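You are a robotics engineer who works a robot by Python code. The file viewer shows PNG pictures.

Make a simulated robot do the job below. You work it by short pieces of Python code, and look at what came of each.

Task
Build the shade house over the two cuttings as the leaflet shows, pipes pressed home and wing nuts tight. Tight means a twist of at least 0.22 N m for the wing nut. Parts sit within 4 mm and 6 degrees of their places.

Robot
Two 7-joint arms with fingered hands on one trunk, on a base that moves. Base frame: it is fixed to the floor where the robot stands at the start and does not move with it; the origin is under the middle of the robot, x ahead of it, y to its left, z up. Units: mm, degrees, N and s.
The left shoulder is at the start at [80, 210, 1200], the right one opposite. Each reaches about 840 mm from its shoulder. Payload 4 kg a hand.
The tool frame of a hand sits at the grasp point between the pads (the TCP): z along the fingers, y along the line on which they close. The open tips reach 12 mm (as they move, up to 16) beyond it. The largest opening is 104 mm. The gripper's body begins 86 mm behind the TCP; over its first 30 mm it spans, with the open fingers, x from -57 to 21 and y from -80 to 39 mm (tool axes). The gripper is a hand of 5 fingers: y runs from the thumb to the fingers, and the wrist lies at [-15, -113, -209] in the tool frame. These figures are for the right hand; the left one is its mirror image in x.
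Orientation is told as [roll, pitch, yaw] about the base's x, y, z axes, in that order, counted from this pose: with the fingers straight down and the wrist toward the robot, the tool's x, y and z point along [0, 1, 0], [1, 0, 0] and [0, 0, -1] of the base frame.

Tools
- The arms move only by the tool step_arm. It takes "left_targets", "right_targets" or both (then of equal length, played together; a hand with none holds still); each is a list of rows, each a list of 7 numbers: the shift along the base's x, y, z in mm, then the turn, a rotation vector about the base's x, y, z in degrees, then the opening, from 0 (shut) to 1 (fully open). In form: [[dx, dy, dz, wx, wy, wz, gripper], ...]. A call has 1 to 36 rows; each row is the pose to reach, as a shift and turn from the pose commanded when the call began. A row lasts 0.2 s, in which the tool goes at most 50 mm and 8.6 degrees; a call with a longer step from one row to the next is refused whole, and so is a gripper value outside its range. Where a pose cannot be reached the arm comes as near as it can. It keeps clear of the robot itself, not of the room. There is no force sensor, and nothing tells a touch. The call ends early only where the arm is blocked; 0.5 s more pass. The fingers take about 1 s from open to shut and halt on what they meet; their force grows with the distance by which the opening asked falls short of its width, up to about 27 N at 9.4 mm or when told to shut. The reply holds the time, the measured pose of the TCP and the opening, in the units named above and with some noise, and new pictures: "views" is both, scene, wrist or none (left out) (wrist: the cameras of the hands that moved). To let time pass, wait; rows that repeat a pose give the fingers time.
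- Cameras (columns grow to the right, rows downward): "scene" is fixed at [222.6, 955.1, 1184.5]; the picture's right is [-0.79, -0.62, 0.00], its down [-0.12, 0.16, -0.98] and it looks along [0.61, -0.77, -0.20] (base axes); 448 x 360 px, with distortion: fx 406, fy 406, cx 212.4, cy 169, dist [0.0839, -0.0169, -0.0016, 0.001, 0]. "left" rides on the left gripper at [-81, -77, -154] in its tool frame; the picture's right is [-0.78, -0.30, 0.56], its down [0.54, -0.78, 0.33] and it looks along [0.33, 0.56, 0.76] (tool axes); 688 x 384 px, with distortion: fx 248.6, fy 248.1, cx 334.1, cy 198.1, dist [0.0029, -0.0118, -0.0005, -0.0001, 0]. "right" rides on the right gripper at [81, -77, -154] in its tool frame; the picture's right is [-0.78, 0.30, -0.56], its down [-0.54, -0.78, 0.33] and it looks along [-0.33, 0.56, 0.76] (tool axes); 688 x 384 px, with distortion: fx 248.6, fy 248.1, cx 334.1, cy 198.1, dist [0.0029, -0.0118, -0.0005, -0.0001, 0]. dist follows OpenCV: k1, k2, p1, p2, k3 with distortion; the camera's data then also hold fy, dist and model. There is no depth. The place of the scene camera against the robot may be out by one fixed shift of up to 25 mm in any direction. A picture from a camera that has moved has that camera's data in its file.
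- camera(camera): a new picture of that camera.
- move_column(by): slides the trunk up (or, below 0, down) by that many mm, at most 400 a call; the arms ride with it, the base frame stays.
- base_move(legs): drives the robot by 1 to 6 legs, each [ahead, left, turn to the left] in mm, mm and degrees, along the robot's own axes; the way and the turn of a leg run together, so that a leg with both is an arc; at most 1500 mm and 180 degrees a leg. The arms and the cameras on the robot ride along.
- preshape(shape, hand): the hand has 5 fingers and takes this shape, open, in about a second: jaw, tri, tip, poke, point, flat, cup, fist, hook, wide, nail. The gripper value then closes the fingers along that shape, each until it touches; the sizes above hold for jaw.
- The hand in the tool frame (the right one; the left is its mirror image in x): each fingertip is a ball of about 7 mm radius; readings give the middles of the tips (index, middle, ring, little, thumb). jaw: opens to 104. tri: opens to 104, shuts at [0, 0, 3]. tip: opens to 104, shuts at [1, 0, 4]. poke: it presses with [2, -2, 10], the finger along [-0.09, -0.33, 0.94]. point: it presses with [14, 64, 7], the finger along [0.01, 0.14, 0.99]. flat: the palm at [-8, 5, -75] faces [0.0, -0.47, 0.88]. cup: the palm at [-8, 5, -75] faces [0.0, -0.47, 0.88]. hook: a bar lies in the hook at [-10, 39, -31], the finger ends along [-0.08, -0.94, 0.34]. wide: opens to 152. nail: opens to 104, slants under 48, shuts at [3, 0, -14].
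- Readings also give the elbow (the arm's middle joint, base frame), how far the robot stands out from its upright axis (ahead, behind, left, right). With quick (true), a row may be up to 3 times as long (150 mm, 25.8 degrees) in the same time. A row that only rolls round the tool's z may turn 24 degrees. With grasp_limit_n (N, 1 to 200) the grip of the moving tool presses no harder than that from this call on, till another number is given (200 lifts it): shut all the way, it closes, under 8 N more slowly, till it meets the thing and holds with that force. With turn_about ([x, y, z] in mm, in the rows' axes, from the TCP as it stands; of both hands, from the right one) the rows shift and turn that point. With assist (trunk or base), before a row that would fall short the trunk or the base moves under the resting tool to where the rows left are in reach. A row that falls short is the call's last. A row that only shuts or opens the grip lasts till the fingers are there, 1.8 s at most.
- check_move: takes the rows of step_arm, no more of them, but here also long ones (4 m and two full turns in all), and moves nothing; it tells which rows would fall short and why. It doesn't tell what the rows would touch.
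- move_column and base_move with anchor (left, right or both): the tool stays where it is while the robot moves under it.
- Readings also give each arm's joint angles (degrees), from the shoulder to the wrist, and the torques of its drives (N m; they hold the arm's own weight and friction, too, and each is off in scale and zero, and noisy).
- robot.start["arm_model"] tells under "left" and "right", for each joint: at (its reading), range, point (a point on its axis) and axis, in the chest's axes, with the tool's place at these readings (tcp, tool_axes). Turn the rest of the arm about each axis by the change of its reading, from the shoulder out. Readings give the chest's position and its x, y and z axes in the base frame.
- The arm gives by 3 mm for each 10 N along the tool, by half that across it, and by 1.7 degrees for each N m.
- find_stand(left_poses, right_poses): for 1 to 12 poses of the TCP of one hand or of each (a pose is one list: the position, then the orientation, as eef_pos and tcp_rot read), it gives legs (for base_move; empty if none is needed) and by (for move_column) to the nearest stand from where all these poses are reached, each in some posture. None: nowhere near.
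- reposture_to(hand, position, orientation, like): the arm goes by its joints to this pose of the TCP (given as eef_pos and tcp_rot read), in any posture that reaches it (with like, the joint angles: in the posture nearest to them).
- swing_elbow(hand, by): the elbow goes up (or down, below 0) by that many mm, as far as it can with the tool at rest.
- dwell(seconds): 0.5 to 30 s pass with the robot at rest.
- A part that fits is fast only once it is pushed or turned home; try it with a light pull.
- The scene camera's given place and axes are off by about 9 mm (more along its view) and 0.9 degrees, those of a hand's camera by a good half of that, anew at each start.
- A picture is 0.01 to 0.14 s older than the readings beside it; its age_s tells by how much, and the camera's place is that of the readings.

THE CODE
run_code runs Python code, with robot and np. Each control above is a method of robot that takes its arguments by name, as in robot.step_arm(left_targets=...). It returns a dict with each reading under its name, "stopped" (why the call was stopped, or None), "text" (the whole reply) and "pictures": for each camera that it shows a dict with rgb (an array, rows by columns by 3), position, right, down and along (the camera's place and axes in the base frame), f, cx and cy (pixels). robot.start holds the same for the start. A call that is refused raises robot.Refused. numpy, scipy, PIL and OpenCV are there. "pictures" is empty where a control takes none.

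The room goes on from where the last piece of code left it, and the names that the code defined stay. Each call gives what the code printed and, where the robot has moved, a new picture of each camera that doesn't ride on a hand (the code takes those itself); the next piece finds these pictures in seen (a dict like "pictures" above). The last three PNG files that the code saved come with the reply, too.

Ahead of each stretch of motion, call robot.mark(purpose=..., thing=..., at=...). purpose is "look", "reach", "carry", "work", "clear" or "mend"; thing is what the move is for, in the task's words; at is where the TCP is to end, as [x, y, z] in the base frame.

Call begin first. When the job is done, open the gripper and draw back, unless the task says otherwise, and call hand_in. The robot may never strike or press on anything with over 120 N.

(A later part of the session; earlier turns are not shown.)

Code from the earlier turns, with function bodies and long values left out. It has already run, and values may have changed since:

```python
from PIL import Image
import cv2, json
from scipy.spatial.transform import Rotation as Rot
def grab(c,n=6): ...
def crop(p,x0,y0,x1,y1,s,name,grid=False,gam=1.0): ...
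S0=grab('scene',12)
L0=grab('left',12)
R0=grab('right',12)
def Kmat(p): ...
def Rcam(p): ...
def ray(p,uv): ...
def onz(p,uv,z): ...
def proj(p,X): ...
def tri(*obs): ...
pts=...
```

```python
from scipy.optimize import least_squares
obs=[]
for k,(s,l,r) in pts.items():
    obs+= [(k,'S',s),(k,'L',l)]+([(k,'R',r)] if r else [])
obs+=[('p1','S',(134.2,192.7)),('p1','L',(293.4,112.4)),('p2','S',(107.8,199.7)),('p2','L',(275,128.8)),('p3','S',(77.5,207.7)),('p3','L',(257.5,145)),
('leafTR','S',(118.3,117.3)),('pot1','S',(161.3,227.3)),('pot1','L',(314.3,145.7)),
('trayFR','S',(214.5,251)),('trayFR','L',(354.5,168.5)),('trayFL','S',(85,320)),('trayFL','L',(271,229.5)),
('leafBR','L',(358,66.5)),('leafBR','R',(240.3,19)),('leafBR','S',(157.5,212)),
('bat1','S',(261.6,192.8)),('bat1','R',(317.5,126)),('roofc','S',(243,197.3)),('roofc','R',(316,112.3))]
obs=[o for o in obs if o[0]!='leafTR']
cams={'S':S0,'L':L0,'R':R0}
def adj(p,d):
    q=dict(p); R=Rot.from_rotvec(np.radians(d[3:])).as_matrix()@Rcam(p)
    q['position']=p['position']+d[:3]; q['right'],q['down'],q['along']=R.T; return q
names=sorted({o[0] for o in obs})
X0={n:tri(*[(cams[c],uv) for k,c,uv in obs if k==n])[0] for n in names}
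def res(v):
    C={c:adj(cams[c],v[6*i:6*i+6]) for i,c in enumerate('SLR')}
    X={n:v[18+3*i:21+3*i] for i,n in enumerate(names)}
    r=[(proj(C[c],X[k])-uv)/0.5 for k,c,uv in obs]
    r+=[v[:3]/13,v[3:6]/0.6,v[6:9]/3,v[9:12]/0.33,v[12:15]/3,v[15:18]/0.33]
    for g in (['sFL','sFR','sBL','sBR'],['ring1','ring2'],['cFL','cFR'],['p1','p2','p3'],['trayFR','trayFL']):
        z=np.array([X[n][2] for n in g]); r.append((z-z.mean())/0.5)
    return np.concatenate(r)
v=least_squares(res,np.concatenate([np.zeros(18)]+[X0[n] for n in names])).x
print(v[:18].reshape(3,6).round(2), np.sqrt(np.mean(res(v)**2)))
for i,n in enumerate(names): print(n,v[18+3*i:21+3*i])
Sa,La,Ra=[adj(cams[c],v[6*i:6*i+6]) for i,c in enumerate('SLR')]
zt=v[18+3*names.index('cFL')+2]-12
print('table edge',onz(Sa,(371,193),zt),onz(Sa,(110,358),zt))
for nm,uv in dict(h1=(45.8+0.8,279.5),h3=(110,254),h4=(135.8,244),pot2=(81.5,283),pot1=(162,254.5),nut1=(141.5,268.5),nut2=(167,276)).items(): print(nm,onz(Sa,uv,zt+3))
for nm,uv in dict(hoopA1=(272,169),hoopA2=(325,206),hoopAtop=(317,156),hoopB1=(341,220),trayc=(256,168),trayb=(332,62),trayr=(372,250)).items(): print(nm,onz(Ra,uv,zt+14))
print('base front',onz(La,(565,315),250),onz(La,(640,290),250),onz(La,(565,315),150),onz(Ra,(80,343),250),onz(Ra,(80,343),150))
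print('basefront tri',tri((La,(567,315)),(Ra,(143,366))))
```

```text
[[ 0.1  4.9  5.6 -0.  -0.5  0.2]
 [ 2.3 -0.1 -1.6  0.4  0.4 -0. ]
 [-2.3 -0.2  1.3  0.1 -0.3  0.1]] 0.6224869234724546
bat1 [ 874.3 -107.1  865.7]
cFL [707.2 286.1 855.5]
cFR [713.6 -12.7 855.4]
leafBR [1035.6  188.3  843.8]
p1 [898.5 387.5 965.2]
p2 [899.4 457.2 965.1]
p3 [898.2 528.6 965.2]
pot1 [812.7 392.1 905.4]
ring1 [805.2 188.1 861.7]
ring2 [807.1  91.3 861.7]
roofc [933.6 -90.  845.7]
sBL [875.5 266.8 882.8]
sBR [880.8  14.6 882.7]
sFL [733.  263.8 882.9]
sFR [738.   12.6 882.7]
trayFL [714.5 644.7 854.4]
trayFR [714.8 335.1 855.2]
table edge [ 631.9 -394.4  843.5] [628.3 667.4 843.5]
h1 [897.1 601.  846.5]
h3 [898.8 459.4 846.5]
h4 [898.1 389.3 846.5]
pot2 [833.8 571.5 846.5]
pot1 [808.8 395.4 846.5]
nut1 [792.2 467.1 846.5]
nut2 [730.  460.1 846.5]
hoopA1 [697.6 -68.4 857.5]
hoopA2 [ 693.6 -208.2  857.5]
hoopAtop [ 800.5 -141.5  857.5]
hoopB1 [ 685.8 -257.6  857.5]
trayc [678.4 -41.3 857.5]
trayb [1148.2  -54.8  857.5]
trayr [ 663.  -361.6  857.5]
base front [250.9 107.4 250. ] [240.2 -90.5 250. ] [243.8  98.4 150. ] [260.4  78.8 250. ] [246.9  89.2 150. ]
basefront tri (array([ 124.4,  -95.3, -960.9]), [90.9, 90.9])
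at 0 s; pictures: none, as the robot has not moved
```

```python
def ony(p,uv,y):
    o,d=ray(p,uv); return o+d*(y-o[1])/d[1]
for uv in [(197,187.7),(201,179),(213,172.3),(224,174),(235.5,184),(243,197.3)]: print(ony(Sa,uv,-90))
for uv in [(344,71.5),(340,79),(328,98),(316,112.3)]: print('R',ony(Ra,uv,-90))
print(tri((Sa,(224,174)),(Ra,(340,79))),tri((Sa,(235.5,184)),(Ra,(328,98))),tri((Sa,(213,172.3)),(Ra,(344,71.5))),tri((Sa,(268.5,160.8)),(Ra,(413,148.5))))
AM=robot.start['arm_model']
R0t=np.array([[0,1,0],[1,0,0],[0,0,-1.]]).T
def Rtool(rpy): return Rot.from_euler('xyz',rpy,degrees=True).as_matrix()@R0t
def rpy_of(R): return Rot.from_matrix(R@R0t.T).as_euler('xyz',degrees=True)
def fk(h,q,full=False):
    m=AM[h]; R=np.eye(3); t=np.zeros(3); P=[];A=[]
    for i in range(7):
        a=np.array(m['axis'][i]);a=a/np.linalg.norm(a);p=np.array(m['point'][i])
        P.append(R@p+t);A.append(R@a)
        Ri=Rot.from_rotvec(a*np.radians(q[i]-m['at'][i])).as_matrix()
        t=t+R@(p-Ri@p);R=R@Ri
    x=R@np.array(m['tcp'])+t;Rt=R@np.array(m['tool_axes']).T
    return (x,Rt,np.array(P),np.array(A)) if full else (x,Rt)
def ik(h,x,R,chest,q0=None,w=0.02):
    m=AM[h];rg=np.array(m['range']);q0=np.clip(np.array(m['at'] if q0 is None else q0,float),rg[:,0]+1,rg[:,1]-1)
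    def f(q):
        a,B=fk(h,q);return np.concatenate([a+chest-x,Rot.from_matrix(B@R.T).as_rotvec()*300,w*(q-q0)])
    s=least_squares(f,q0,bounds=(rg[:,0],rg[:,1]));r=f(s.x)
    return s.x,np.linalg.norm(r[:3]),np.degrees(np.linalg.norm(r[3:6])/300),fk(h,s.x,True)[2][3]+chest
Lp=[[898,600,945,0,0,0],[898,388,945,0,0,0],[881,15,960,0,0,0],[738,13,1000,0,0,0],[733,264,1000,0,0,0],[834,571,898,0,0,0],[805,265,1100,0,0,0],[730,460,860,0,0,0]]
Rp=[[800,-141,855,0,0,0],[790,-330,855,0,0,0],[874,-230,865,0,0,0],[1020,-230,890,0,0,0],[807,139,1110,0,0,0],[807,13,1060,0,-90,90]]
print(robot.find_stand(left_poses=Lp,right_poses=Rp))
for ch in ([270,135,1200],[270,135,1300],[320,135,1250]):
    print(ch)
    for h,PP in (('left',Lp+[[805,265,1060,0,-90,-90],[800,-141,855,0,0,0]]),('right',Rp)):
        for P in PP:
            q,e,er,el=ik(h,np.array(P[:3]),Rtool(P[3:]),np.array(ch));print(h,P,q.round(0),round(e),round(er,1),el.round(0))
```

```text
[1127.2  -90.   847.7]
[1108.3  -90.   881.5]
[1055.1  -90.   911.8]
[1008.8  -90.   911.8]
[962.3 -90.  884.5]
[932.6 -90.  844.8]
R [1042.9  -90.   922.6]
R [1000.2  -90.   924.8]
R [934.4 -90.  905.2]
R [935.  -90.  845.6]
(array([1012.3,  -91.9,  913.7]), [3.1, 3.1]) (array([964.4, -93.3, 883.4]), [0.2, 0.2]) (array([1057.3,  -91.7,  912.5]), [1.5, 1.5]) (array([1013.4, -385.5,  910.6]), [2.9, 2.9])
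{'stopped': None, 'text': 'legs: None\nby: None', 'legs': None, 'by': None, 'pictures': {}}
[270, 135, 1200]
left [898, 600, 945, 0, 0, 0] [ 54.  68. -55.  54.  59. -66. -12.] 0 0.0 [ 496.  574. 1079.]
left [898, 388, 945, 0, 0, 0] [ 43.  65. -66.  77.  44. -71.  25.] 0 0.0 [ 531.  539. 1066.]
left [881, 15, 960, 0, 0, 0] [-13.  77. -71.  51.  36. -78.  62.] 0 0.0 [ 636.  297. 1129.]
left [738, 13, 1000, 0, 0, 0] [  -9.   77.  -73.   84.   36. -101.   80.] 0 0.0 [ 637.  316. 1125.]
left [733, 264, 1000, 0, 0, 0] [ 41.  67. -72. 117.  41. -98.  59.] 0 0.0 [ 541.  537. 1077.]
left [834, 571, 898, 0, 0, 0] [ 66.  56. -62.  74.  53. -66.  -6.] 0 0.0 [ 431.  574. 1027.]
left [805, 265, 1100, 0, 0, 0] [ 32.  83. -60.  97.  54. -99.  51.] 0 0.0 [ 588.  517. 1156.]
left [730, 460, 860, 0, 0, 0] [ 87.  48. -90. 106.  39. -65.  17.] 0 0.0 [ 339.  568. 1001.]
left [805, 265, 1060, 0, -90, -90] [  15.   43.    0.   39.  126. -107.  -87.] 0 0.0 [531. 394. 968.]
left [800, -141, 855, 0, 0, 0] [-50.  75. -74.   9.  37. -62.  71.] 0 0.0 [ 549.  136. 1120.]
right [800, -141, 855, 0, 0, 0] [-35.  39.  70.  95. -14. -79. -41.] 0 0.0 [487.  45. 963.]
right [790, -330, 855, 0, 0, 0] [  2.  51.  67.  77. -12. -84. -67.] 0 0.0 [ 576.  -68. 1005.]
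right [874, -230, 865, 0, 0, 0] [-10.  53.  62.  71. -18. -74. -50.] 0 0.0 [ 574.  -17. 1012.]
right [1020, -230, 890, 0, 0, 0] [ 12.  76.  53.  12. -35. -50. -28.] 0 0.0 [ 633. -121. 1119.]
right [807, 139, 1110, 0, 0, 0] [ -55.   72.   36.   84.  -53. -100.   -4.] 0 0.0 [ 500.  159. 1092.]
right [807, 13, 1060, 0, -90, 90] [   1.   46.   38.   39.  100. -115.  -83.] 0 0.0 [553. -67. 981.]
[270, 135, 1300]
left [898, 600, 945, 0, 0, 0] [ 52.  60. -57.  47.  57. -54. -18.] 0 0.0 [ 490.  554. 1141.]
left [898, 388, 945, 0, 0, 0] [ 43.  55. -71.  71.  36. -59.  24.] 0 0.0 [ 510.  522. 1122.]
left [881, 15, 960, 0, 0, 0] [-15.  68. -73.  44.  30. -67.  65.] 0 0.0 [ 619.  291. 1183.]
left [738, 13, 1000, 0, 0, 0] [ -8.  64. -78.  81.  25. -92.  82.] 0 0.0 [ 615.  325. 1165.]
left [733, 264, 1000, 0, 0, 0] [ 48.  53. -89. 114.  24. -85.  57.] 0 0.0 [ 492.  536. 1121.]
left [834, 571, 898, 0, 0, 0] [ 65.  48. -66.  65.  50. -53. -12.] 0 0.0 [ 422.  549. 1095.]
left [805, 265, 1100, 0, 0, 0] [ 36.  69. -70. 101.  41. -91.  51.] 0 0.0 [ 561.  522. 1187.]
left [730, 460, 860, 0, 0, 0] [ 73.   8. -52.  94.  20. -65. -22.] 0 0.0 [ 341.  375. 1002.]
left [805, 265, 1060, 0, -90, -90] [  21.   50.  -51.   11.  164. -115. -112.] 7 1.3 [ 550.  439. 1100.]
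left [800, -141, 855, 0, 0, 0] [-53.  67. -77.   2.  37. -49.  76.] 19 2.2 [ 529.  136. 1180.]
right [800, -141, 855, 0, 0, 0] [-37.  28.  72.  84.  -4. -63. -40.] 0 0.0 [ 445.   21. 1033.]
right [790, -330, 855, 0, 0, 0] [  4.  43.  69.  65.  -5. -69. -70.] 0 0.0 [ 548.  -73. 1076.]
right [874, -230, 865, 0, 0, 0] [ -8.  45.  64.  60. -11. -60. -52.] 0 0.0 [ 550.  -30. 1083.]
right [1020, -230, 890, 0, 0, 0] [ 16.  70.  53.   2. -35. -35. -28.] 14 1.5 [ 619. -137. 1186.]
right [807, 139, 1110, 0, 0, 0] [-59.  57.  43.  89. -46. -90.  -0.] 0 0.0 [ 463.  140. 1127.]
right [807, 13, 1060, 0, -90, 90] [  19.   51.  -51.   10.  164. -115. -112.] 6 1.0 [ 555. -165. 1101.]
[320, 135, 1250]
left [898, 600, 945, 0, 0, 0] [ 63.  59. -59.  66.  55. -64. -12.] 0 0.0 [ 494.  575. 1086.]
left [898, 388, 945, 0, 0, 0] [ 52.  55. -73.  88.  37. -70.  28.] 0 0.0 [ 533.  547. 1076.]
left [881, 15, 960, 0, 0, 0] [-10.  69. -74.  63.  30. -81.  70.] 0 0.0 [ 675.  315. 1140.]
left [738, 13, 1000, 0, 0, 0] [ -10.   68.  -77.   91.   30. -104.   87.] 0 0.0 [ 674.  316. 1137.]
left [733, 264, 1000, 0, 0, 0] [ 49.  58. -86. 126.  31. -97.  63.] 0 0.0 [ 551.  548. 1093.]
left [834, 571, 898, 0, 0, 0] [ 77.  47. -68.  81.  49. -63.  -9.] 0 0.0 [ 428.  558. 1042.]
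left [805, 265, 1100, 0, 0, 0] [  37.   75.  -65.  111.   49. -101.   57.] 0 0.0 [ 615.  532. 1165.]
left [730, 460, 860, 0, 0, 0] [ 64.  -0. -33. 109.  18. -77. -30.] 0 0.0 [380. 332. 951.]
left [805, 265, 1060, 0, -90, -90] [  20.   33.   -7.   46.  129. -109.  -90.] 0 0.0 [532. 396. 987.]
left [800, -141, 855, 0, 0, 0] [-47.  68. -76.  22.  31. -65.  82.] 0 0.0 [ 599.  153. 1135.]
right [800, -141, 855, 0, 0, 0] [-49.  30.  86. 101.  -6. -74. -44.] 0 0.0 [481.  51. 991.]
right [790, -330, 855, 0, 0, 0] [  0.  42.  73.  81.  -5. -83. -72.] 0 0.0 [ 594.  -59. 1024.]
right [874, -230, 865, 0, 0, 0] [-15.  43.  68.  79. -10. -73. -54.] 0 0.0 [ 584.   -6. 1025.]
right [1020, -230, 890, 0, 0, 0] [  3.  63.  57.  37. -26. -56. -40.] 0 0.0 [ 661.  -71. 1106.]
right [807, 139, 1110, 0, 0, 0] [ -63.   60.   38.   98.  -51. -101.   -3.] 0 0.0 [ 503.  154. 1088.]
right [807, 13, 1060, 0, -90, 90] [   4.   34.   25.   47.  111. -115.  -86.] 0 0.0 [549. -79. 990.]
at 0 s; pictures: scene
```

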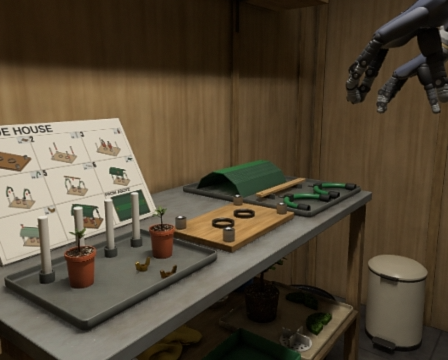

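```python
robot.mark(purpose='reach',thing='the pipes on the left tray',at=[692,416,1180])
r=robot.base_move(legs=[[290,130,0]])
print(r['text'])
S1=grab('scene',8); L1=grab('left',8); R1=grab('right',8)
crop(L1,0,0,688,384,2,'a.png');crop(R1,0,0,688,384,2,'b.png',gam=0.8)
```

```text
time: 2.1
left_eef_pos: [694.7, 417.7, 1179.4]
left_tcp_rot: [-0.2, 0.3, 0.0]
left_opening: 103.6
left_shape: jaw
left_fingertips: [[-6.0, 57.3, 3.3], [10.8, 58.9, 4.3], [28.2, 59.5, -0.2], [42.6, 57.1, -18.8], [-0.2, -59.4, 2.1]]
left_joint angles: [62.8, 86.6, -35.0, 113.9, 79.7, -115.7, 38.4]
left_joint torques: [0.19, 10.5, 3.38, -0.92, -0.36, 0.6, 0.08]
left_elbow: [494.2, 610.7, 1163.3]
right_eef_pos: [773.7, 21.3, 1141.9]
right_tcp_rot: [-0.1, 0.2, 0.0]
right_opening: 103.7
right_shape: jaw
right_fingertips: [[5.6, 58.6, 2.7], [-10.6, 59.0, 4.8], [-28.4, 58.7, 0.2], [-43.2, 57.2, -18.8], [-0.3, -59.0, 2.2]]
right_joint angles: [-47.3, 74.2, 35.2, 105.5, -55.2, -115.7, -26.9]
right_joint torques: [0.34, 11.68, -2.95, 1.0, 0.29, 0.6, 0.01]
right_elbow: [554.4, 137.4, 1103.5]
trunk travel left (down, up): [-575.0, 265.0]
robot x, y, heading: [287.8, 135.7, -0.1]
stands out: [559.0, 270.0, 560.0, 298.0]
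chest position: [296.6, 134.8, 1201.1]
chest axes: [[1.0, 0.0, -0.0057], [0.0, 1.0, -0.0029], [0.0057, 0.0029, 1.0]]
at 2 s; pictures: scene, a.png, b.png
```

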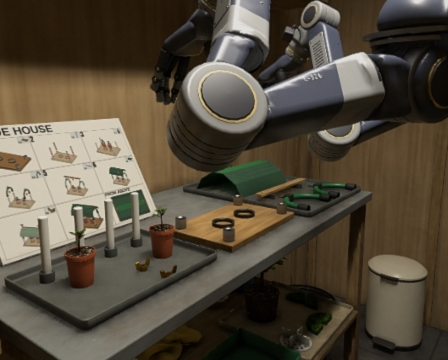

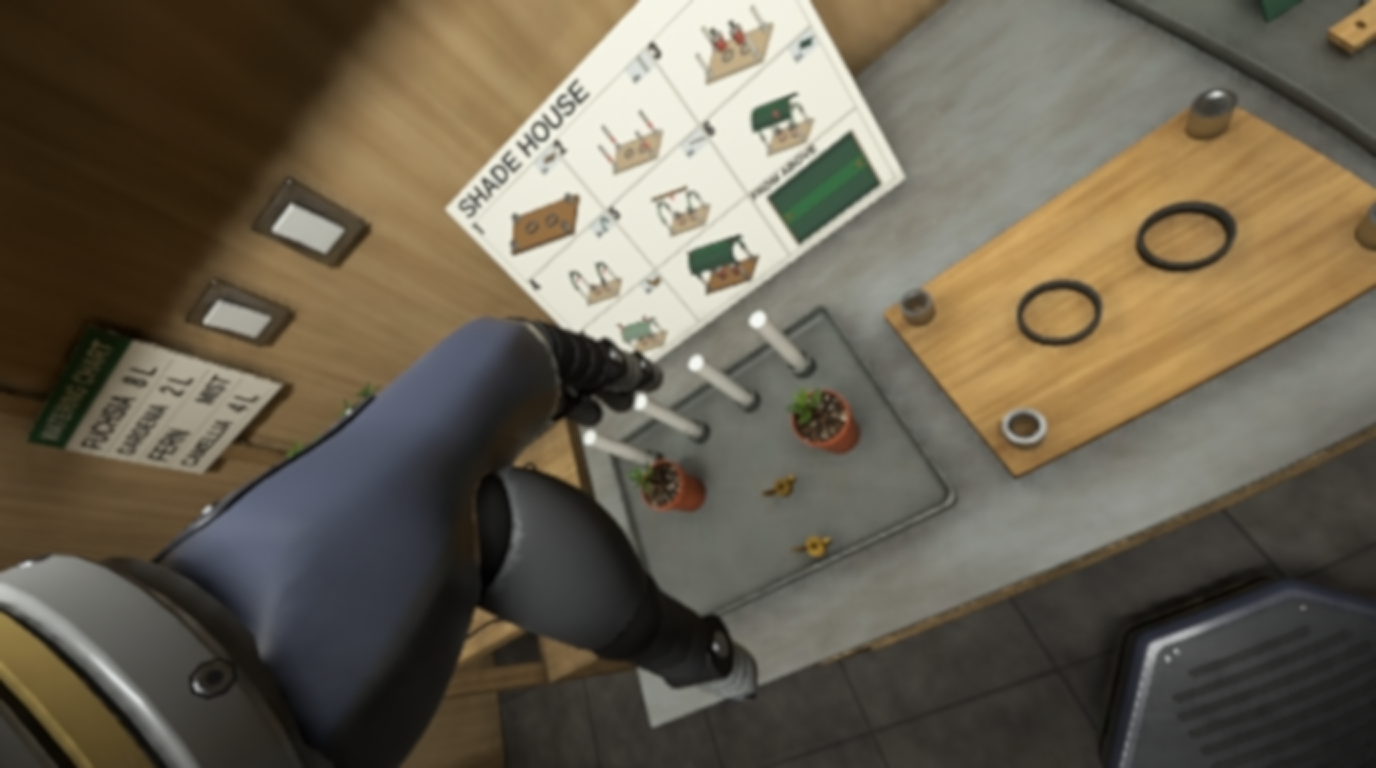

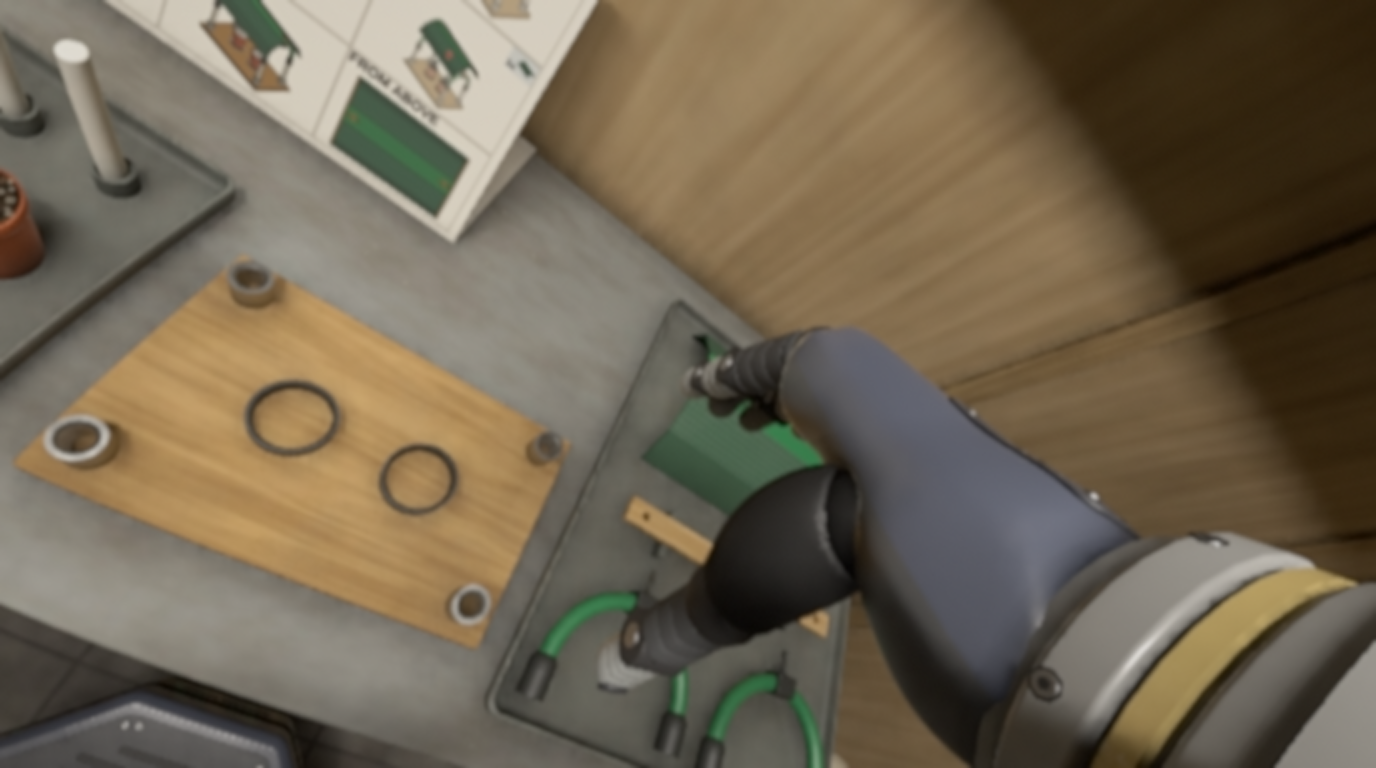

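```python
def grab(c,n=6,verbose=False):
    acc=0;P=[];Rs=[];T=[];RT=[];Q=[];TQ=[]
    for i in range(n):
        r=robot.camera(camera=c);p=r['pictures'][c]
        acc=acc+p['rgb'].astype(float);P.append(p['position']);Rs.append(Rcam(p))
        if verbose and i==0: print(r.keys())
    p=dict(p); p['avg']=acc/n; p['position']=np.mean(P,0); p['cam']=c
    Rm=Rot.from_matrix(np.array(Rs)); M=Rm.mean()
    p['right'],p['down'],p['along']=M.as_matrix().T
    if verbose: print(np.std(P,0).round(2).tolist(),np.degrees((Rm*M.inv()).as_rotvec()).std(0).round(3).tolist(),p['position'])
    return p
print(L1['position'],R1['position'])
L1=grab('left',10,True); R1=grab('right',10,True)
crop(L1,430,30,688,250,5,'a.png',grid=10,gam=0.8);crop(R1,0,115,300,335,4,'b.png',grid=10,gam=0.8)
crop(L1,280,140,490,310,6,'c.png',grid=10,gam=0.8)
```

```text
[ 617.2  337.6 1334.4] [ 696.2  103.9 1295.5]
dict_keys(['stopped', 'text', 'taken', 'pictures'])
[0.0, 0.0, 0.0] [0.0, 0.0, 0.0] [ 617.2  337.6 1334.4]
dict_keys(['stopped', 'text', 'taken', 'pictures'])
[0.0, 0.0, 0.0] [0.0, 0.0, 0.0] [ 696.2  103.9 1295.5]
at 2 s; pictures: a.png, b.png, c.png
```

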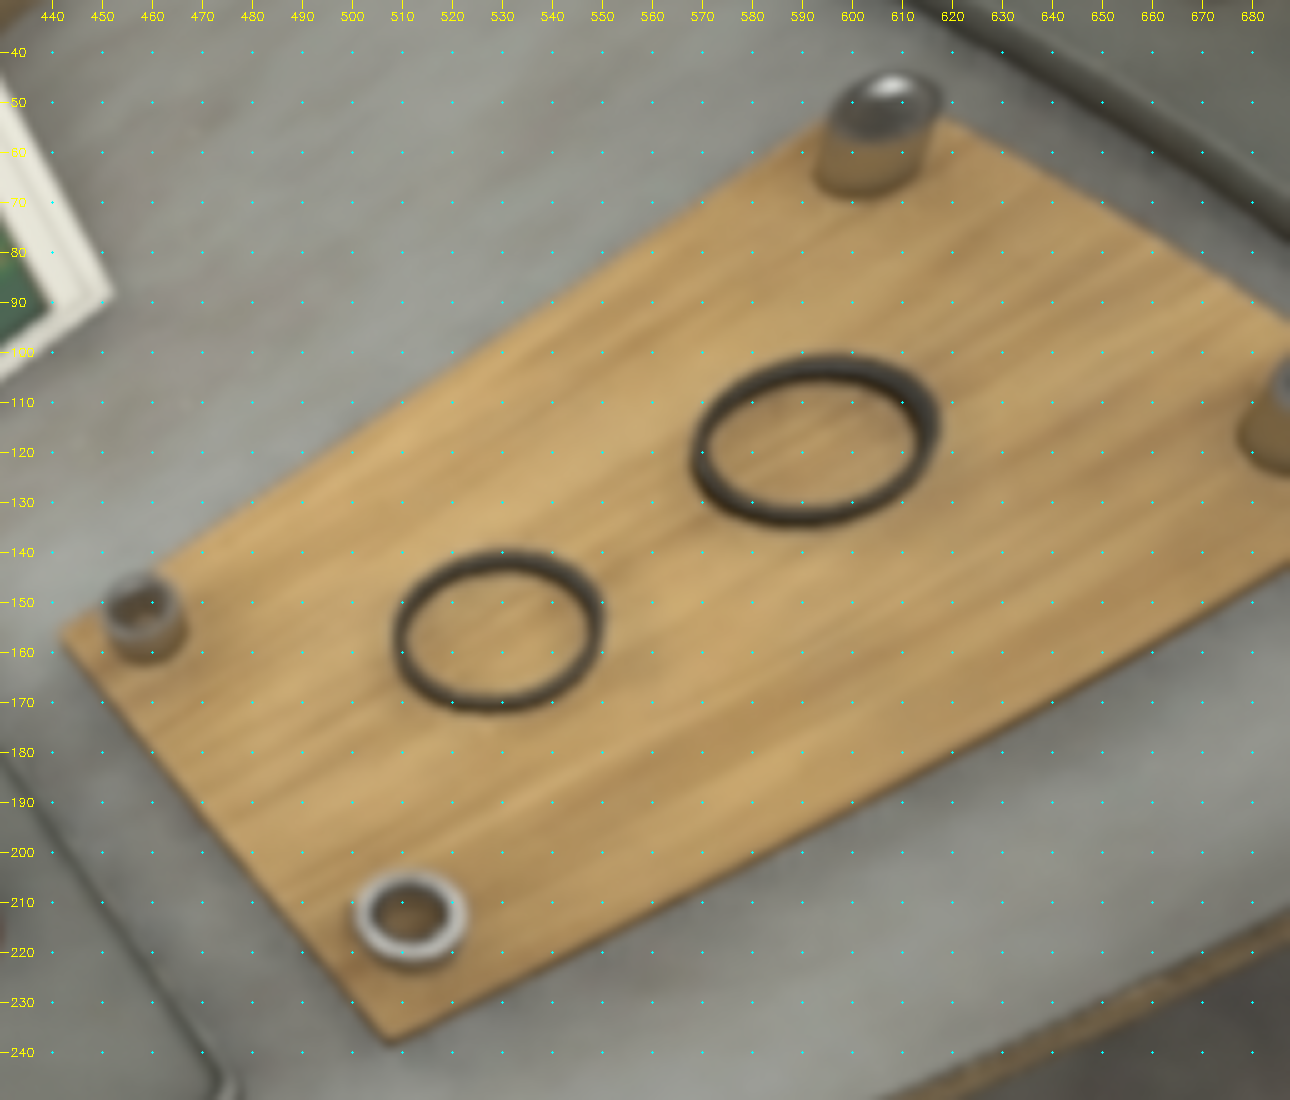

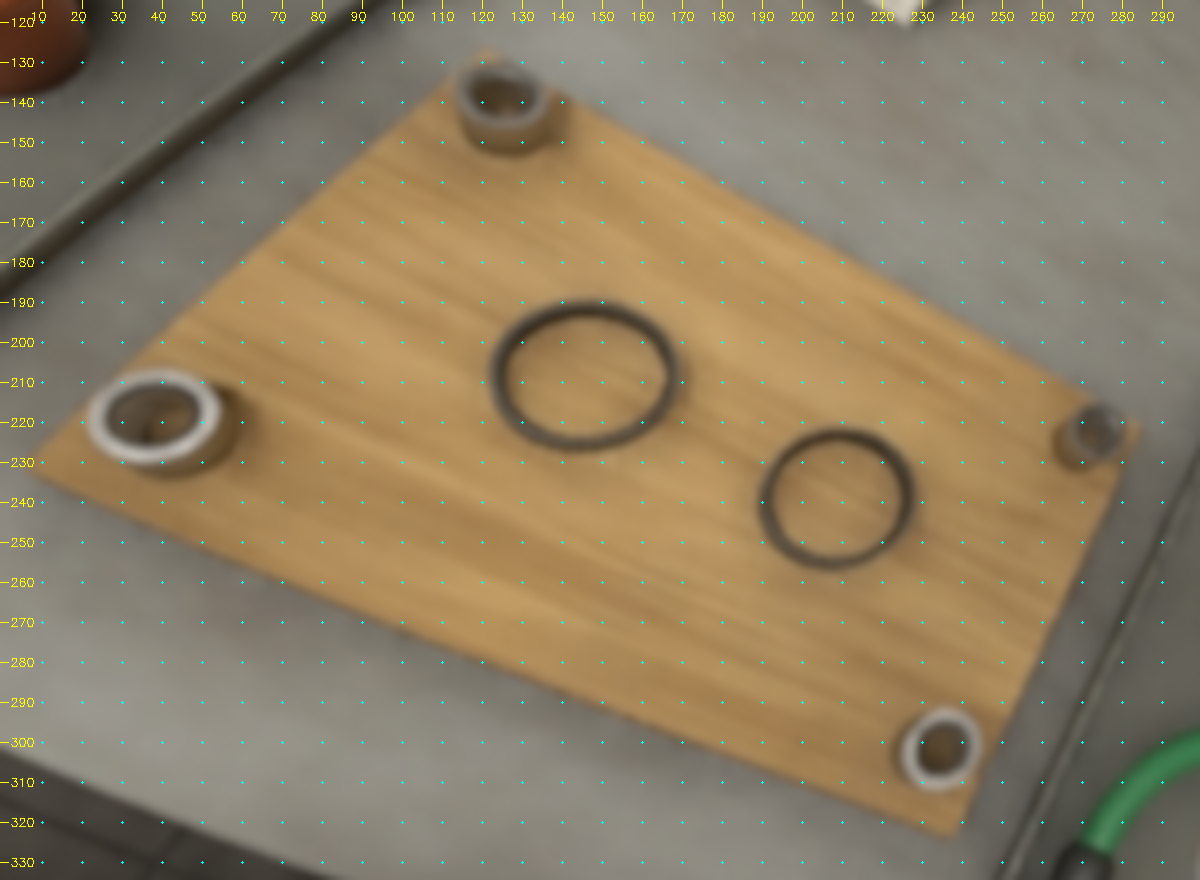

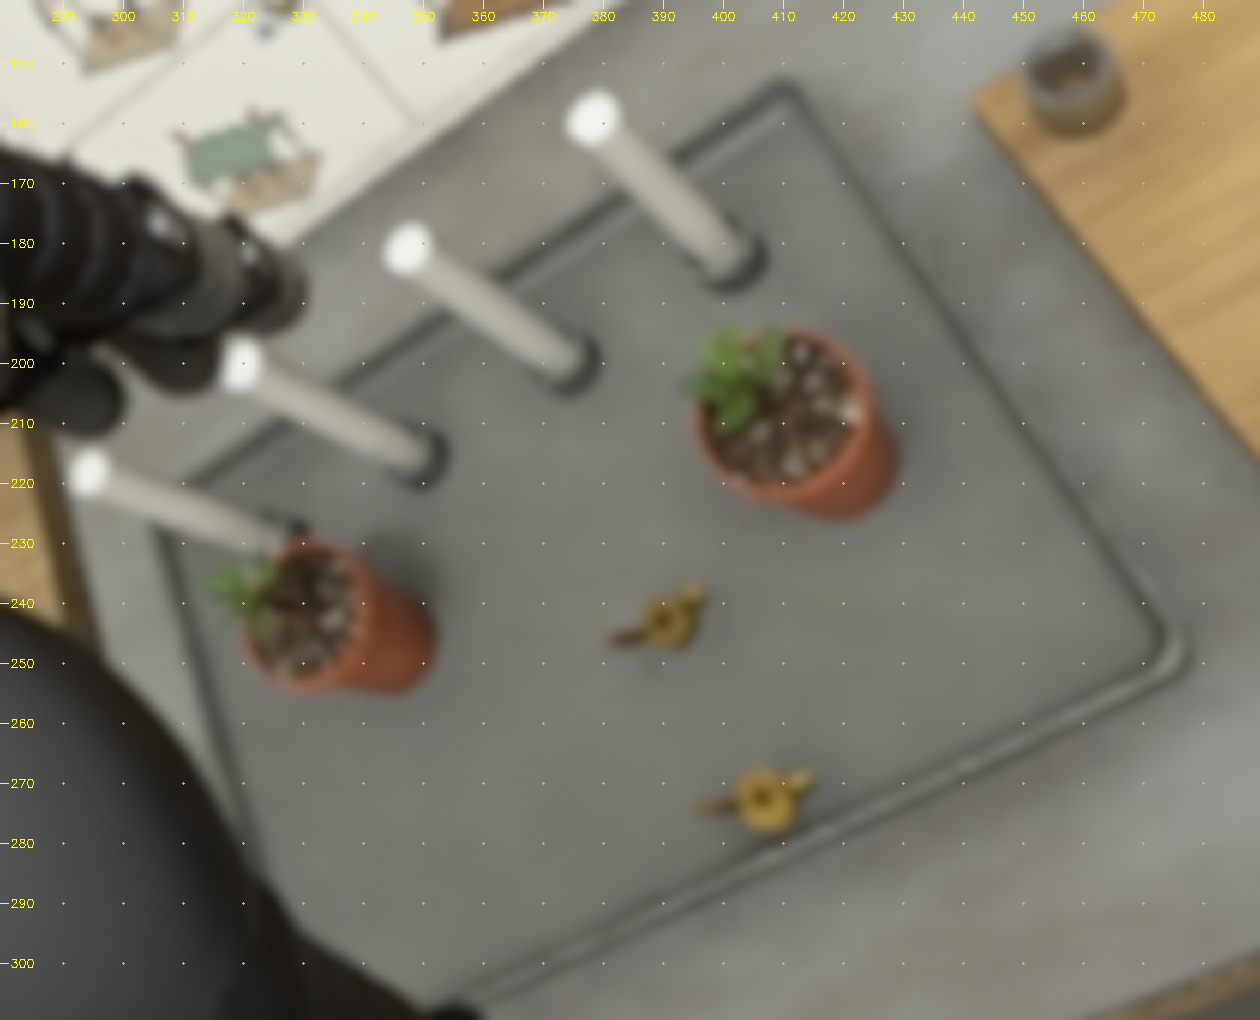

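```python
for p,c in ((S0,'scene'),(L0,'left'),(R0,'right')): p['cam']=c
V={'S':S0,'L':L0,'R':R0,'L1':L1,'R1':R1}
OBS=list(obs)
def add(vn,**k):
    for n,uv in k.items(): OBS.append((n,vn,uv))
add('L1',ring1=(529.2,155.8),ring2=(592.4,117.7),sFL=(511.7,212.4),sBL=(457.5,151.3),sBR=(606.5,50.7),cFL=(507.3,237.6),cBL=(441.3,156),p1=(378.3,159),p2=(347.3,180.8),p3=(319.5,200.2),p4=(294.4,218.2),pot1=(409.8,208.5),pot2=(330.8,241.8),nut1=(390.3,243),nut2=(406.6,272.5),leafBR=(452.3,88.3))
add('R1',ring1=(145.6,208.3),ring2=(208.5,239),sFL=(38,218.4),sFR=(234.7,301.7),sBL=(125,138),sBR=(273.5,222),cFL=(7,232),cFR=(238,323.5),cBL=(122,126.5),p1=(35.3,25.8),leafBR=(226,120.5),bat1=(322.8,257.8))
add('S',p4=(42.4,217.2),pot2=(80,251.3),nut1=(141.6,265),nut2=(167.5,272.3))
OBS=[o for o in OBS if not o[0].startswith('tray')]
CAL={c:np.zeros(6) for c in ('scene','left','right')}
def cal(p,d=None,e=None):
    d=CAL[p['cam']] if d is None else d
    R=Rcam(p); q={k:v for k,v in p.items()}
    q['position']=p['position']+R@d[:3]; R=R@Rot.from_rotvec(np.radians(d[3:])).as_matrix()
    if e is not None:
        q['position']=q['position']+e[:3]; R=Rot.from_rotvec(np.radians(e[3:])).as_matrix()@R
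    q['right'],q['down'],q['along']=R.T; return q
GROUPS=[['sFL','sFR','sBL','sBR'],['ring1','ring2'],['cFL','cFR','cBL'],['p1','p2','p3','p4'],['pot1','pot2'],['nut1','nut2']]
PT={};VE={}
def BA(extra=None,sv=(0.4,0.06),show=True):
    global PT
    names=sorted({o[0] for o in OBS}); vs=[k for k in V if V[k]['cam']!='scene']
    x0=[CAL[c] for c in ('scene','left','right')]+[VE.get(k,np.zeros(6)) for k in vs]
    for n in names: x0.append(PT[n] if n in PT else tri(*[(cal(V[c]),uv) for k,c,uv in OBS if k==n])[0])
    n0=18+6*len(vs); by={k:[(names.index(n),uv) for n,c,uv in OBS if c==k] for k in V}
    def res(v,det=False):
        D=dict(zip(('scene','left','right'),v[:18].reshape(3,6))); E=dict(zip(vs,v[18:n0].reshape(-1,6))); X=v[n0:].reshape(-1,3); r=[]
        for k in V:
            if not by[k]: continue
            e=np.atleast_2d(proj(cal(V[k],D[V[k]['cam']],E.get(k)),X[[i for i,_ in by[k]]]))-np.array([uv for _,uv in by[k]])
            if det: print(k,'rms',np.sqrt((e**2).mean()).round(2),[(names[i],ee.round(1).tolist()) for (i,_),ee in zip(by[k],e) if np.abs(ee).max()>0.9])
            r.append(e.ravel()/0.4)
        r+=[v[:3]/13,v[3:6]/0.6,v[6:9]/3,v[9:12]/0.35,v[12:15]/3,v[15:18]/0.35]
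        for k in vs: r+=[E[k][:3]/(sv[0] if k not in('L','R') else 1.5),E[k][3:]/sv[1]]
        Xd=dict(zip(names,X))
        for g in GROUPS:
            z=np.array([Xd[n][2] for n in g if n in Xd]); r.append((z-z.mean())/0.3)
        if extra: r.append(extra(Xd,D))
        return np.concatenate(r)
    s=least_squares(res,np.concatenate(x0),loss='soft_l1',f_scale=2);v=s.x
    for i,c in enumerate(('scene','left','right')): CAL[c]=v[6*i:6*i+6]
    for i,k in enumerate(vs): VE[k]=v[18+6*i:24+6*i]
    PT=dict(zip(names,v[n0:].reshape(-1,3)))
    sd=np.sqrt(np.diag(np.linalg.inv(s.jac.T@s.jac)))
    if show:
        res(v,True)
        for i,c in enumerate(CAL): print(c,CAL[c].round(2).tolist(),sd[6*i:6*i+6].round(2).tolist())
        print({k:VE[k].round(2).tolist() for k in vs[-4:]})
        for i,n in enumerate(names): print(n,PT[n],sd[n0+3*i:n0+3*i+3])
BA()
for a,b in (('sFL','sBL'),('sFR','sBR'),('sFL','sFR'),('sBL','sBR'),('cFL','cFR'),('cFL','cBL'),('ring1','ring2')): print(a,b,PT[a]-PT[b],np.linalg.norm(PT[a]-PT[b]).round(1))
```

```text
S rms 0.25 []
L rms 0.37 [('cFL', [-0.9, 1.3])]
R rms 0.29 []
L1 rms 0.33 [('sBL', [-0.1, -1.0]), ('cFL', [1.0, -0.2])]
R1 rms 0.27 []
scene [-5.17, -6.09, -4.59, 0.38, -0.16, 0.23] [4.25, 4.2, 4.94, 0.2, 0.21, 0.21]
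left [3.21, -2.16, 3.54, -0.56, -0.42, 0.1] [2.69, 2.52, 2.8, 0.21, 0.17, 0.17]
right [-0.68, -0.03, -6.03, 0.38, -0.09, 0.07] [2.42, 2.43, 3.08, 0.19, 0.2, 0.17]
{'L': [-0.68, 0.65, 0.31, -0.0, 0.02, 0.0], 'R': [-0.23, 0.17, 0.14, -0.0, -0.01, 0.04], 'L1': [0.09, -0.09, -0.08, 0.02, -0.02, 0.01], 'R1': [-0.03, 0.02, 0.04, 0.01, 0.01, -0.03]}
bat1 [ 869.7 -102.6  871.3] [3.3 3.2 3.7]
cBL [895.3 295.5 859.5] [3.2 2.8 3.4]
cFL [704.2 290.  859.5] [2.9 2.7 3.4]
cFR [711.8  -8.8 859.5] [2.9 2.8 3.4]
leafBR [1029.2  193.4  849.3] [3.6 2.9 3.8]
nut1 [789.3 467.6 857.9] [3.1 3.  3.5]
nut2 [724.9 462.8 858.1] [3.  2.9 3.5]
p1 [895.8 389.3 967.9] [3.  2.8 3.3]
p2 [895.8 459.4 967.9] [3.2 2.9 3.3]
p3 [895.5 529.8 967.9] [3.3 3.1 3.3]
p4 [895.2 599.6 967.8] [3.3 3.3 3.3]
pot1 [809.9 393.3 907.8] [3.  2.8 3.4]
pot2 [835.5 568.4 907.7] [3.2 3.2 3.4]
ring1 [800.8 191.6 867.1] [2.9 2.7 3.4]
ring2 [802.9  95.3 867.1] [3.  2.7 3.4]
roofc [928.4 -84.7 851.2] [3.9 3.3 3.9]
sBL [870.  270.2 887.2] [3.  2.7 3.4]
sBR [876.1  19.8 887.3] [3.2 2.9 3.4]
sFL [729.3 266.9 887.3] [2.8 2.6 3.3]
sFR [735.   16.9 887.2] [2.9 2.7 3.3]
sFL sBL [-140.6   -3.3    0. ] 140.7
sFR sBR [-141.1   -2.9   -0.1] 141.1
sFL sFR [ -5.6 250.1   0.1] 250.1
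sBL sBR [ -6.1 250.4  -0. ] 250.5
cFL cFR [ -7.6 298.8  -0. ] 298.9
cFL cBL [-191.1   -5.5   -0. ] 191.2
ring1 ring2 [-2.1 96.3  0. ] 96.3
at 2 s; pictures: none, as the robot has not moved
```

```python
CAMT={'left':dict(p=np.array([-81,-77,-154.])),'right':dict(p=np.array([81,-77,-154.]))}
for h,p in (('left',L0),('right',R0)):
    Rt=Rtool(robot.start[h+'_tcp_rot']); print(h,Rt.T@(p['position']-robot.start[h+'_eef_pos']),(Rt.T@Rcam(p)).T.round(4).tolist())
# nominal mount (mirror-averaged)
Ml=Rtool(robot.start['left_tcp_rot']).T@Rcam(L0); Mr=Rtool(robot.start['right_tcp_rot']).T@Rcam(R0)
Fx=np.diag([-1,1,1.]); Mm=Rot.from_matrix([Ml,Fx@Mr@Fx]).mean().as_matrix()
CAMT['left']['R']=Mm; CAMT['right']['R']=Fx@Mm@Fx
def tool_of(p):
    c=CAMT[p['cam']]; R=Rcam(p)@c['R'].T; return p['position']-R@c['p'],R
for p in (L0,R0,L1,R1): x,R=tool_of(p); print(x,rpy_of(R).round(2).tolist())
def overlay(p,box,s,name,pts3=(),circ=(),gam=0.7,lines=(),grid=10,raw=False):
    b=crop(p,*box,s,None,grid=grid,gam=gam); q=p if raw else cal(p)
    x0,y0=max(0,int(box[0])),max(0,int(box[1]))
    T=lambda uv:(np.atleast_2d(uv)-[x0,y0]+0.5)*s
    for X in pts3:
        u=T(proj(q,X))[0]; cv2.drawMarker(b,(int(u[0]),int(u[1])),(255,0,255),cv2.MARKER_CROSS,10,1)
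    for c in circ:
        X,rad=np.array(c[0],float),c[1]; n=np.array(c[2],float) if len(c)>2 and c[2] is not None else (X-q['position'] if len(c)>2 else np.array([0,0,1.]))
        n=n/np.linalg.norm(n); a=np.cross(n,[0.3,0.5,0.1]);a/=np.linalg.norm(a);bb=np.cross(n,a);t=np.linspace(0,2*np.pi,40)[:,None]
        cv2.polylines(b,[(T(proj(q,X+rad*(np.cos(t)*a+np.sin(t)*bb)))*16).astype(np.int32)],True,(255,60,0),1,cv2.LINE_AA,4)
    for l in lines:
        cv2.polylines(b,[(T(proj(q,np.array(l)))*16).astype(np.int32)],False,(0,255,255),1,cv2.LINE_AA,4)
    if name: Image.fromarray(b).save(name)
    return b
def tips(p,r):
    x,R=tool_of(p); return [x+R@np.array(t) for t in r[p['cam']+'_fingertips']]
st=robot.start
b1=overlay(L0,(270,160,400,370),5,None,circ=[(t,7,None) for t in tips(L0,st)],gam=0.6)
b2=overlay(R0,(280,160,410,370),5,None,circ=[(t,7,None) for t in tips(R0,st)],gam=0.6)
Image.fromarray(np.hstack([b1,b2])).save('a.png')
overlay(S0,(335,60,448,125),10,'b.png',circ=[(t,7,None) for t in tips(R0,st)+tips(L0,st)],gam=0.6);
```

```text
left [ -80.9  -76.5 -153.8] [[-0.7763, -0.2944, 0.5574], [0.5346, -0.7761, 0.3346], [0.334, 0.5577, 0.7599]]
right [  80.4  -77.2 -153. ] [[-0.7764, 0.294, -0.5574], [-0.5338, -0.7771, 0.3335], [-0.3351, 0.5565, 0.7603]]
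[ 403.1  285.8 1179.9] [-0.01, 0.07, -0.14]
[ 480.8 -110.6 1141.2] [-0.01, 0.13, -0.04]
[ 693.3  418.1 1179.7] [-0.16, 0.33, -0.03]
[ 772.5   22.7 1141.3] [-0.12, 0.3, 0.11]
at 2 s; pictures: a.png, b.png
```

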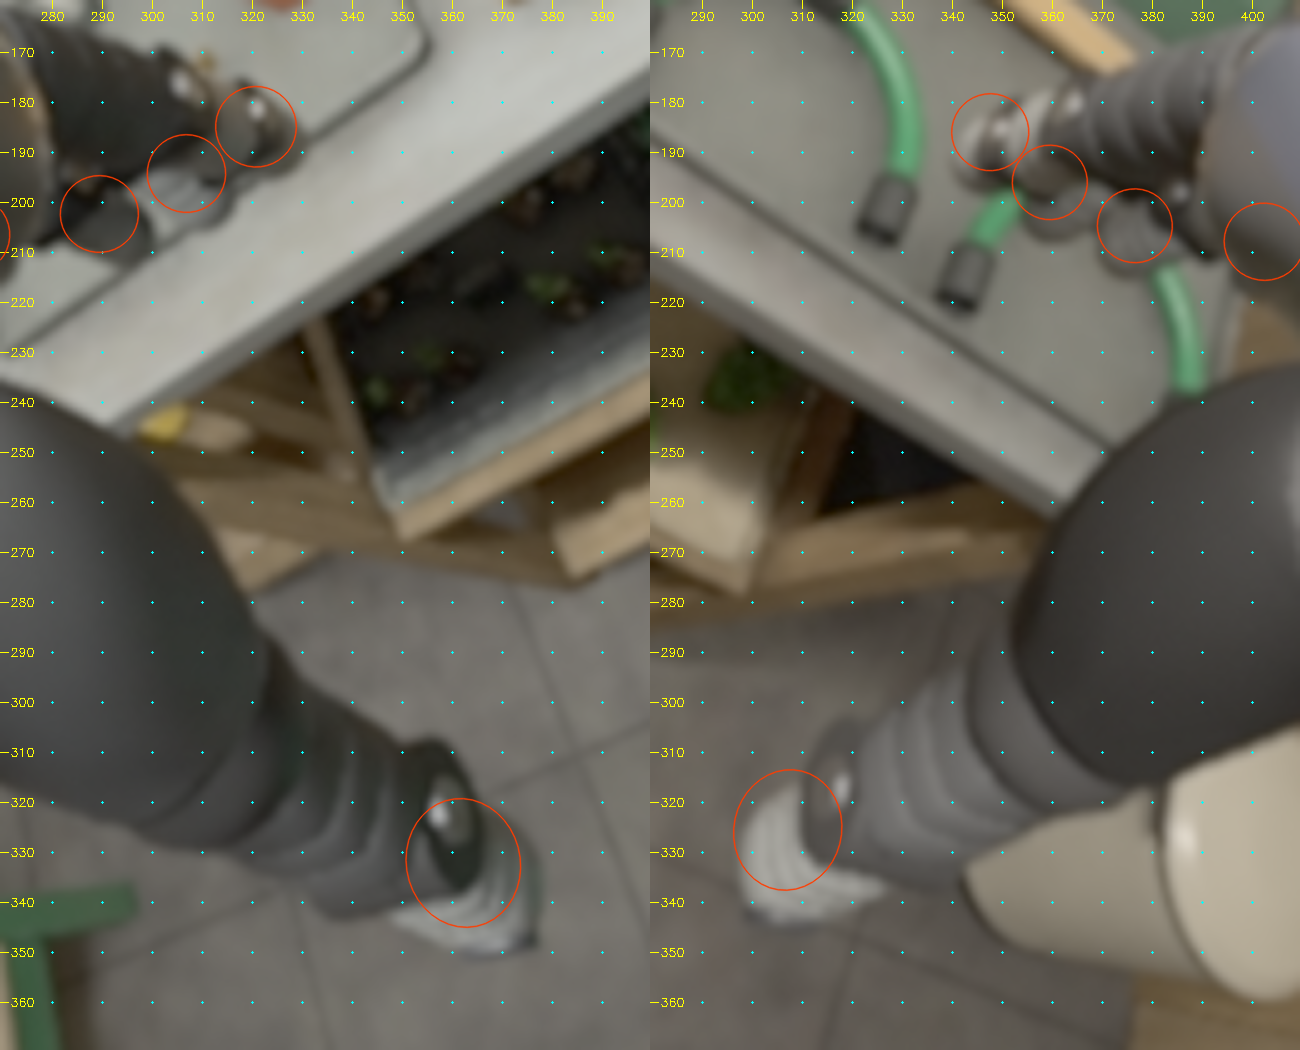

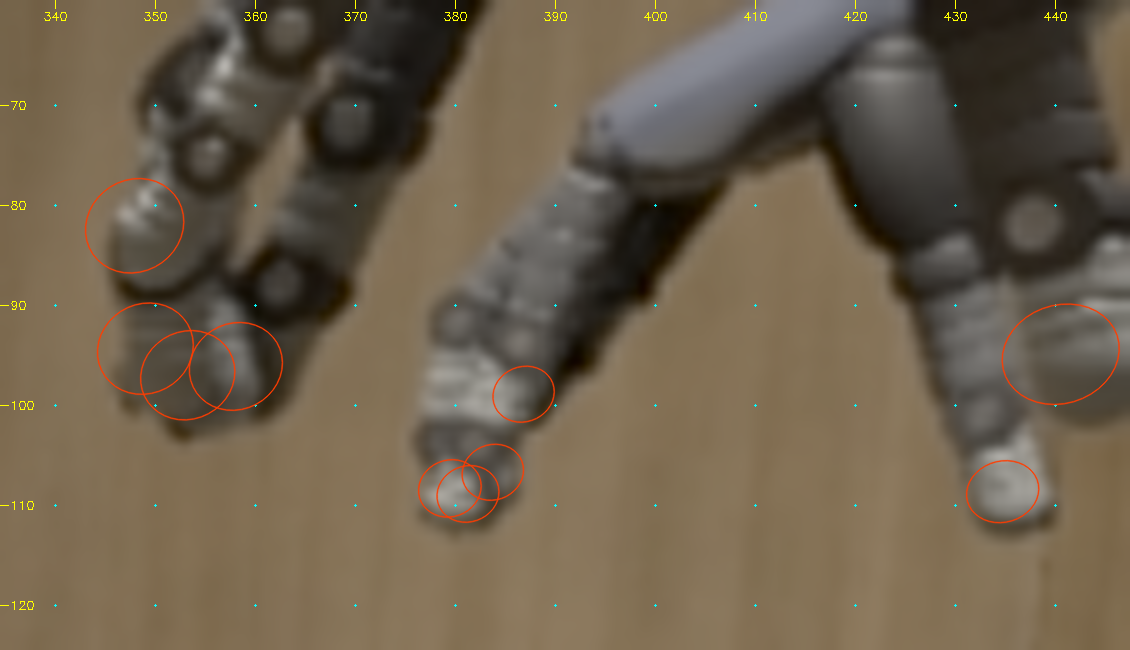

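```python
from scipy.spatial.transform import Slerp
from scipy.interpolate import PchipInterpolator
CMD={};LAST={'r':r}
def sync(h,p=None):
    p=p or grab(h,1); x,R=tool_of(p); g=CMD[h][2] if h in CMD else 1.0; CMD[h]=[x,R,g]
sync('left',L1);sync('right',R1)
def asR(o): 
    o=np.array(o,float); return o if o.shape==(3,3) else Rtool(o)
def path(h,wps,v=42,w=7.5,n=None,ease=True):
    # wps: list of (pos, rot or None, grip or None); smooth path through them
    P=[CMD[h][0]];Rs=[CMD[h][1]];G=[CMD[h][2]]
    for wp in wps:
        wp=list(wp)+[None]*(3-len(wp))
        P.append(P[-1] if wp[0] is None else np.array(wp[0],float));Rs.append(Rs[-1] if wp[1] is None else asR(wp[1]));G.append(G[-1] if wp[2] is None else wp[2])
    P=np.array(P);RR=Rot.from_matrix(np.array(Rs))
    d=[max(np.linalg.norm(P[i+1]-P[i])/v,np.degrees((RR[i+1]*RR[i].inv()).magnitude())/w,abs(G[i+1]-G[i])*4,1e-3) for i in range(len(P)-1)]
    s=np.concatenate([[0],np.cumsum(d)]); fp=PchipInterpolator(s,P); sl=Slerp(s,RR)
    N=n or max(1,int(np.ceil(s[-1]+(1.0 if ease and s[-1]>2 else 0))))
    while True:
        wt=np.ones(N)
        if ease and N>=4: wt[0]=0.6;wt[-1]=0.45
        u=np.minimum(np.cumsum(wt)/wt.sum()*s[-1],s[-1])
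        X=fp(u);Rr=sl(u);g=np.interp(u,s,G)
        XX=np.vstack([P[:1],X]);RA=Rot.concatenate([RR[0],Rr])
        if np.linalg.norm(np.diff(XX,axis=0),axis=1).max()<49.5 and np.degrees((RA[1:]*RA[:-1].inv()).magnitude()).max()<8.5: break
        N+=1
    return [(X[i],Rr[i].as_matrix(),float(g[i])) for i in range(N)]
def rows_of(h,pl):
    x0,R0_,_=CMD[h]
    return [list(map(float,np.concatenate([x-x0,np.degrees(Rot.from_matrix(R@R0_.T).as_rotvec()),[np.clip(g,0,1)]]))) for x,R,g in pl]
def plan(left=None,right=None,**k):
    pl={h:path(h,w,**k) for h,w in (('left',left),('right',right)) if w}
    if len(pl)==2:
        N=max(map(len,pl.values()));k2=dict(k);k2['n']=N
        pl={h:path(h,w,**k2) for h,w in (('left',left),('right',right))}
        N=max(map(len,pl.values()))
        for h in pl: pl[h]+= [pl[h][-1]]*(N-len(pl[h]))
    return pl
def check(left=None,right=None,**k):
    pl=plan(left,right,**k); c=robot.check_move(**{h+'_targets':rows_of(h,pl[h]) for h in pl}); print(len(list(pl.values())[0]),'rows:',c['text'])
def show(r,hs):
    if r['stopped']: print('STOPPED',r['stopped'])
    for h in hs:
        print(f"t={r['time']} {h} pos",np.array(r[h+'_eef_pos']),'rot',np.array(r[h+'_tcp_rot']),'open',r[h+'_opening'],'err',np.array(r[h+'_eef_pos'])-CMD[h][0],'q',np.array(r[h+'_joint angles']).round(0),'tq',r[h+'_joint torques'])
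def play(pl,quiet=False,**kw):
    r=robot.step_arm(views='none',**{h+'_targets':rows_of(h,pl[h]) for h in pl},**kw)
    for h in pl: CMD[h]=list(pl[h][-1])
    LAST['r']=r
    if not quiet or r['stopped']: show(r,list(pl))
    if r['stopped'] or 'short' in r['text']: print(r['text'])
    return r
def go(left=None,right=None,v=42,w=7.5,n=None,ease=True,hold=0,quiet=False,**kw):
    pl=plan(left,right,v=v,w=w,n=n,ease=ease)
    for h in pl: pl[h]+=[pl[h][-1]]*hold
    return play(pl,quiet,**kw)
def fakecam(h,x,rpy):
    R=asR(rpy);q=dict(L1 if h=='left' else R1);q['position']=np.array(x)+R@CAMT[h]['p'];q['right'],q['down'],q['along']=(R@CAMT[h]['R']).T;return q
for x,o in (([780,-230,1020],[0,0,45]),([780,-200,1000],[0,0,60]),([760,-200,1000],[15,0,45])):
    q=fakecam('right',x,o);print(q['position'],proj(q,[PT[k] for k in ('sFL','sFR','sBL','sBR','ring1')]+[PT['sFL']+[0,0,120],PT['sFR']+[0,0,120]]).round().tolist())
    check(right=[(x,o)])
check(left=[([880,590,1030],[0,0,0],0.45)])
```

```text
[ 668.3 -227.2 1174. ] [[132.0, -68.0], [174.0, 80.0], [231.0, -34.0], [278.0, 90.0], [196.0, -0.0], [146.0, -162.0], [185.0, -17.0]]
8 rows: every row is in reach
right fingertips at the last pose, as now bent (base frame): [[814.0, -188.0, 1018.0], [827.0, -199.0, 1017.0], [839.0, -211.0, 1021.0], [848.0, -223.0, 1040.0], [736.0, -275.0, 1019.0]]
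[ 671.4 -226.2 1154. ] [[229.0, -34.0], [232.0, 92.0], [307.0, 8.0], [325.0, 119.0], [270.0, 30.0], [254.0, -128.0], [265.0, 5.0]]
9 rows: every row is in reach
right fingertips at the last pose, as now bent (base frame): [[801.0, -150.0, 998.0], [817.0, -158.0, 997.0], [831.0, -166.0, 1001.0], [843.0, -176.0, 1020.0], [748.0, -254.0, 999.0]]
[ 678.4 -227.3 1169.7] [[175.0, 14.0], [221.0, 130.0], [258.0, 21.0], [313.0, 119.0], [233.0, 57.0], [162.0, -81.0], [217.0, 43.0]]
8 rows: every row is in reach
right fingertips at the last pose, as now bent (base frame): [[794.0, -158.0, 1000.0], [806.0, -168.0, 994.0], [818.0, -181.0, 994.0], [831.0, -196.0, 1008.0], [715.0, -244.0, 999.0]]
9 rows: every row is in reach
left fingertips at the last pose, as now bent (base frame): [[936.0, 582.0, 1029.0], [937.0, 599.0, 1028.0], [938.0, 616.0, 1032.0], [935.0, 631.0, 1051.0], [819.0, 588.0, 1029.0]]
at 2 s; pictures: scene
```

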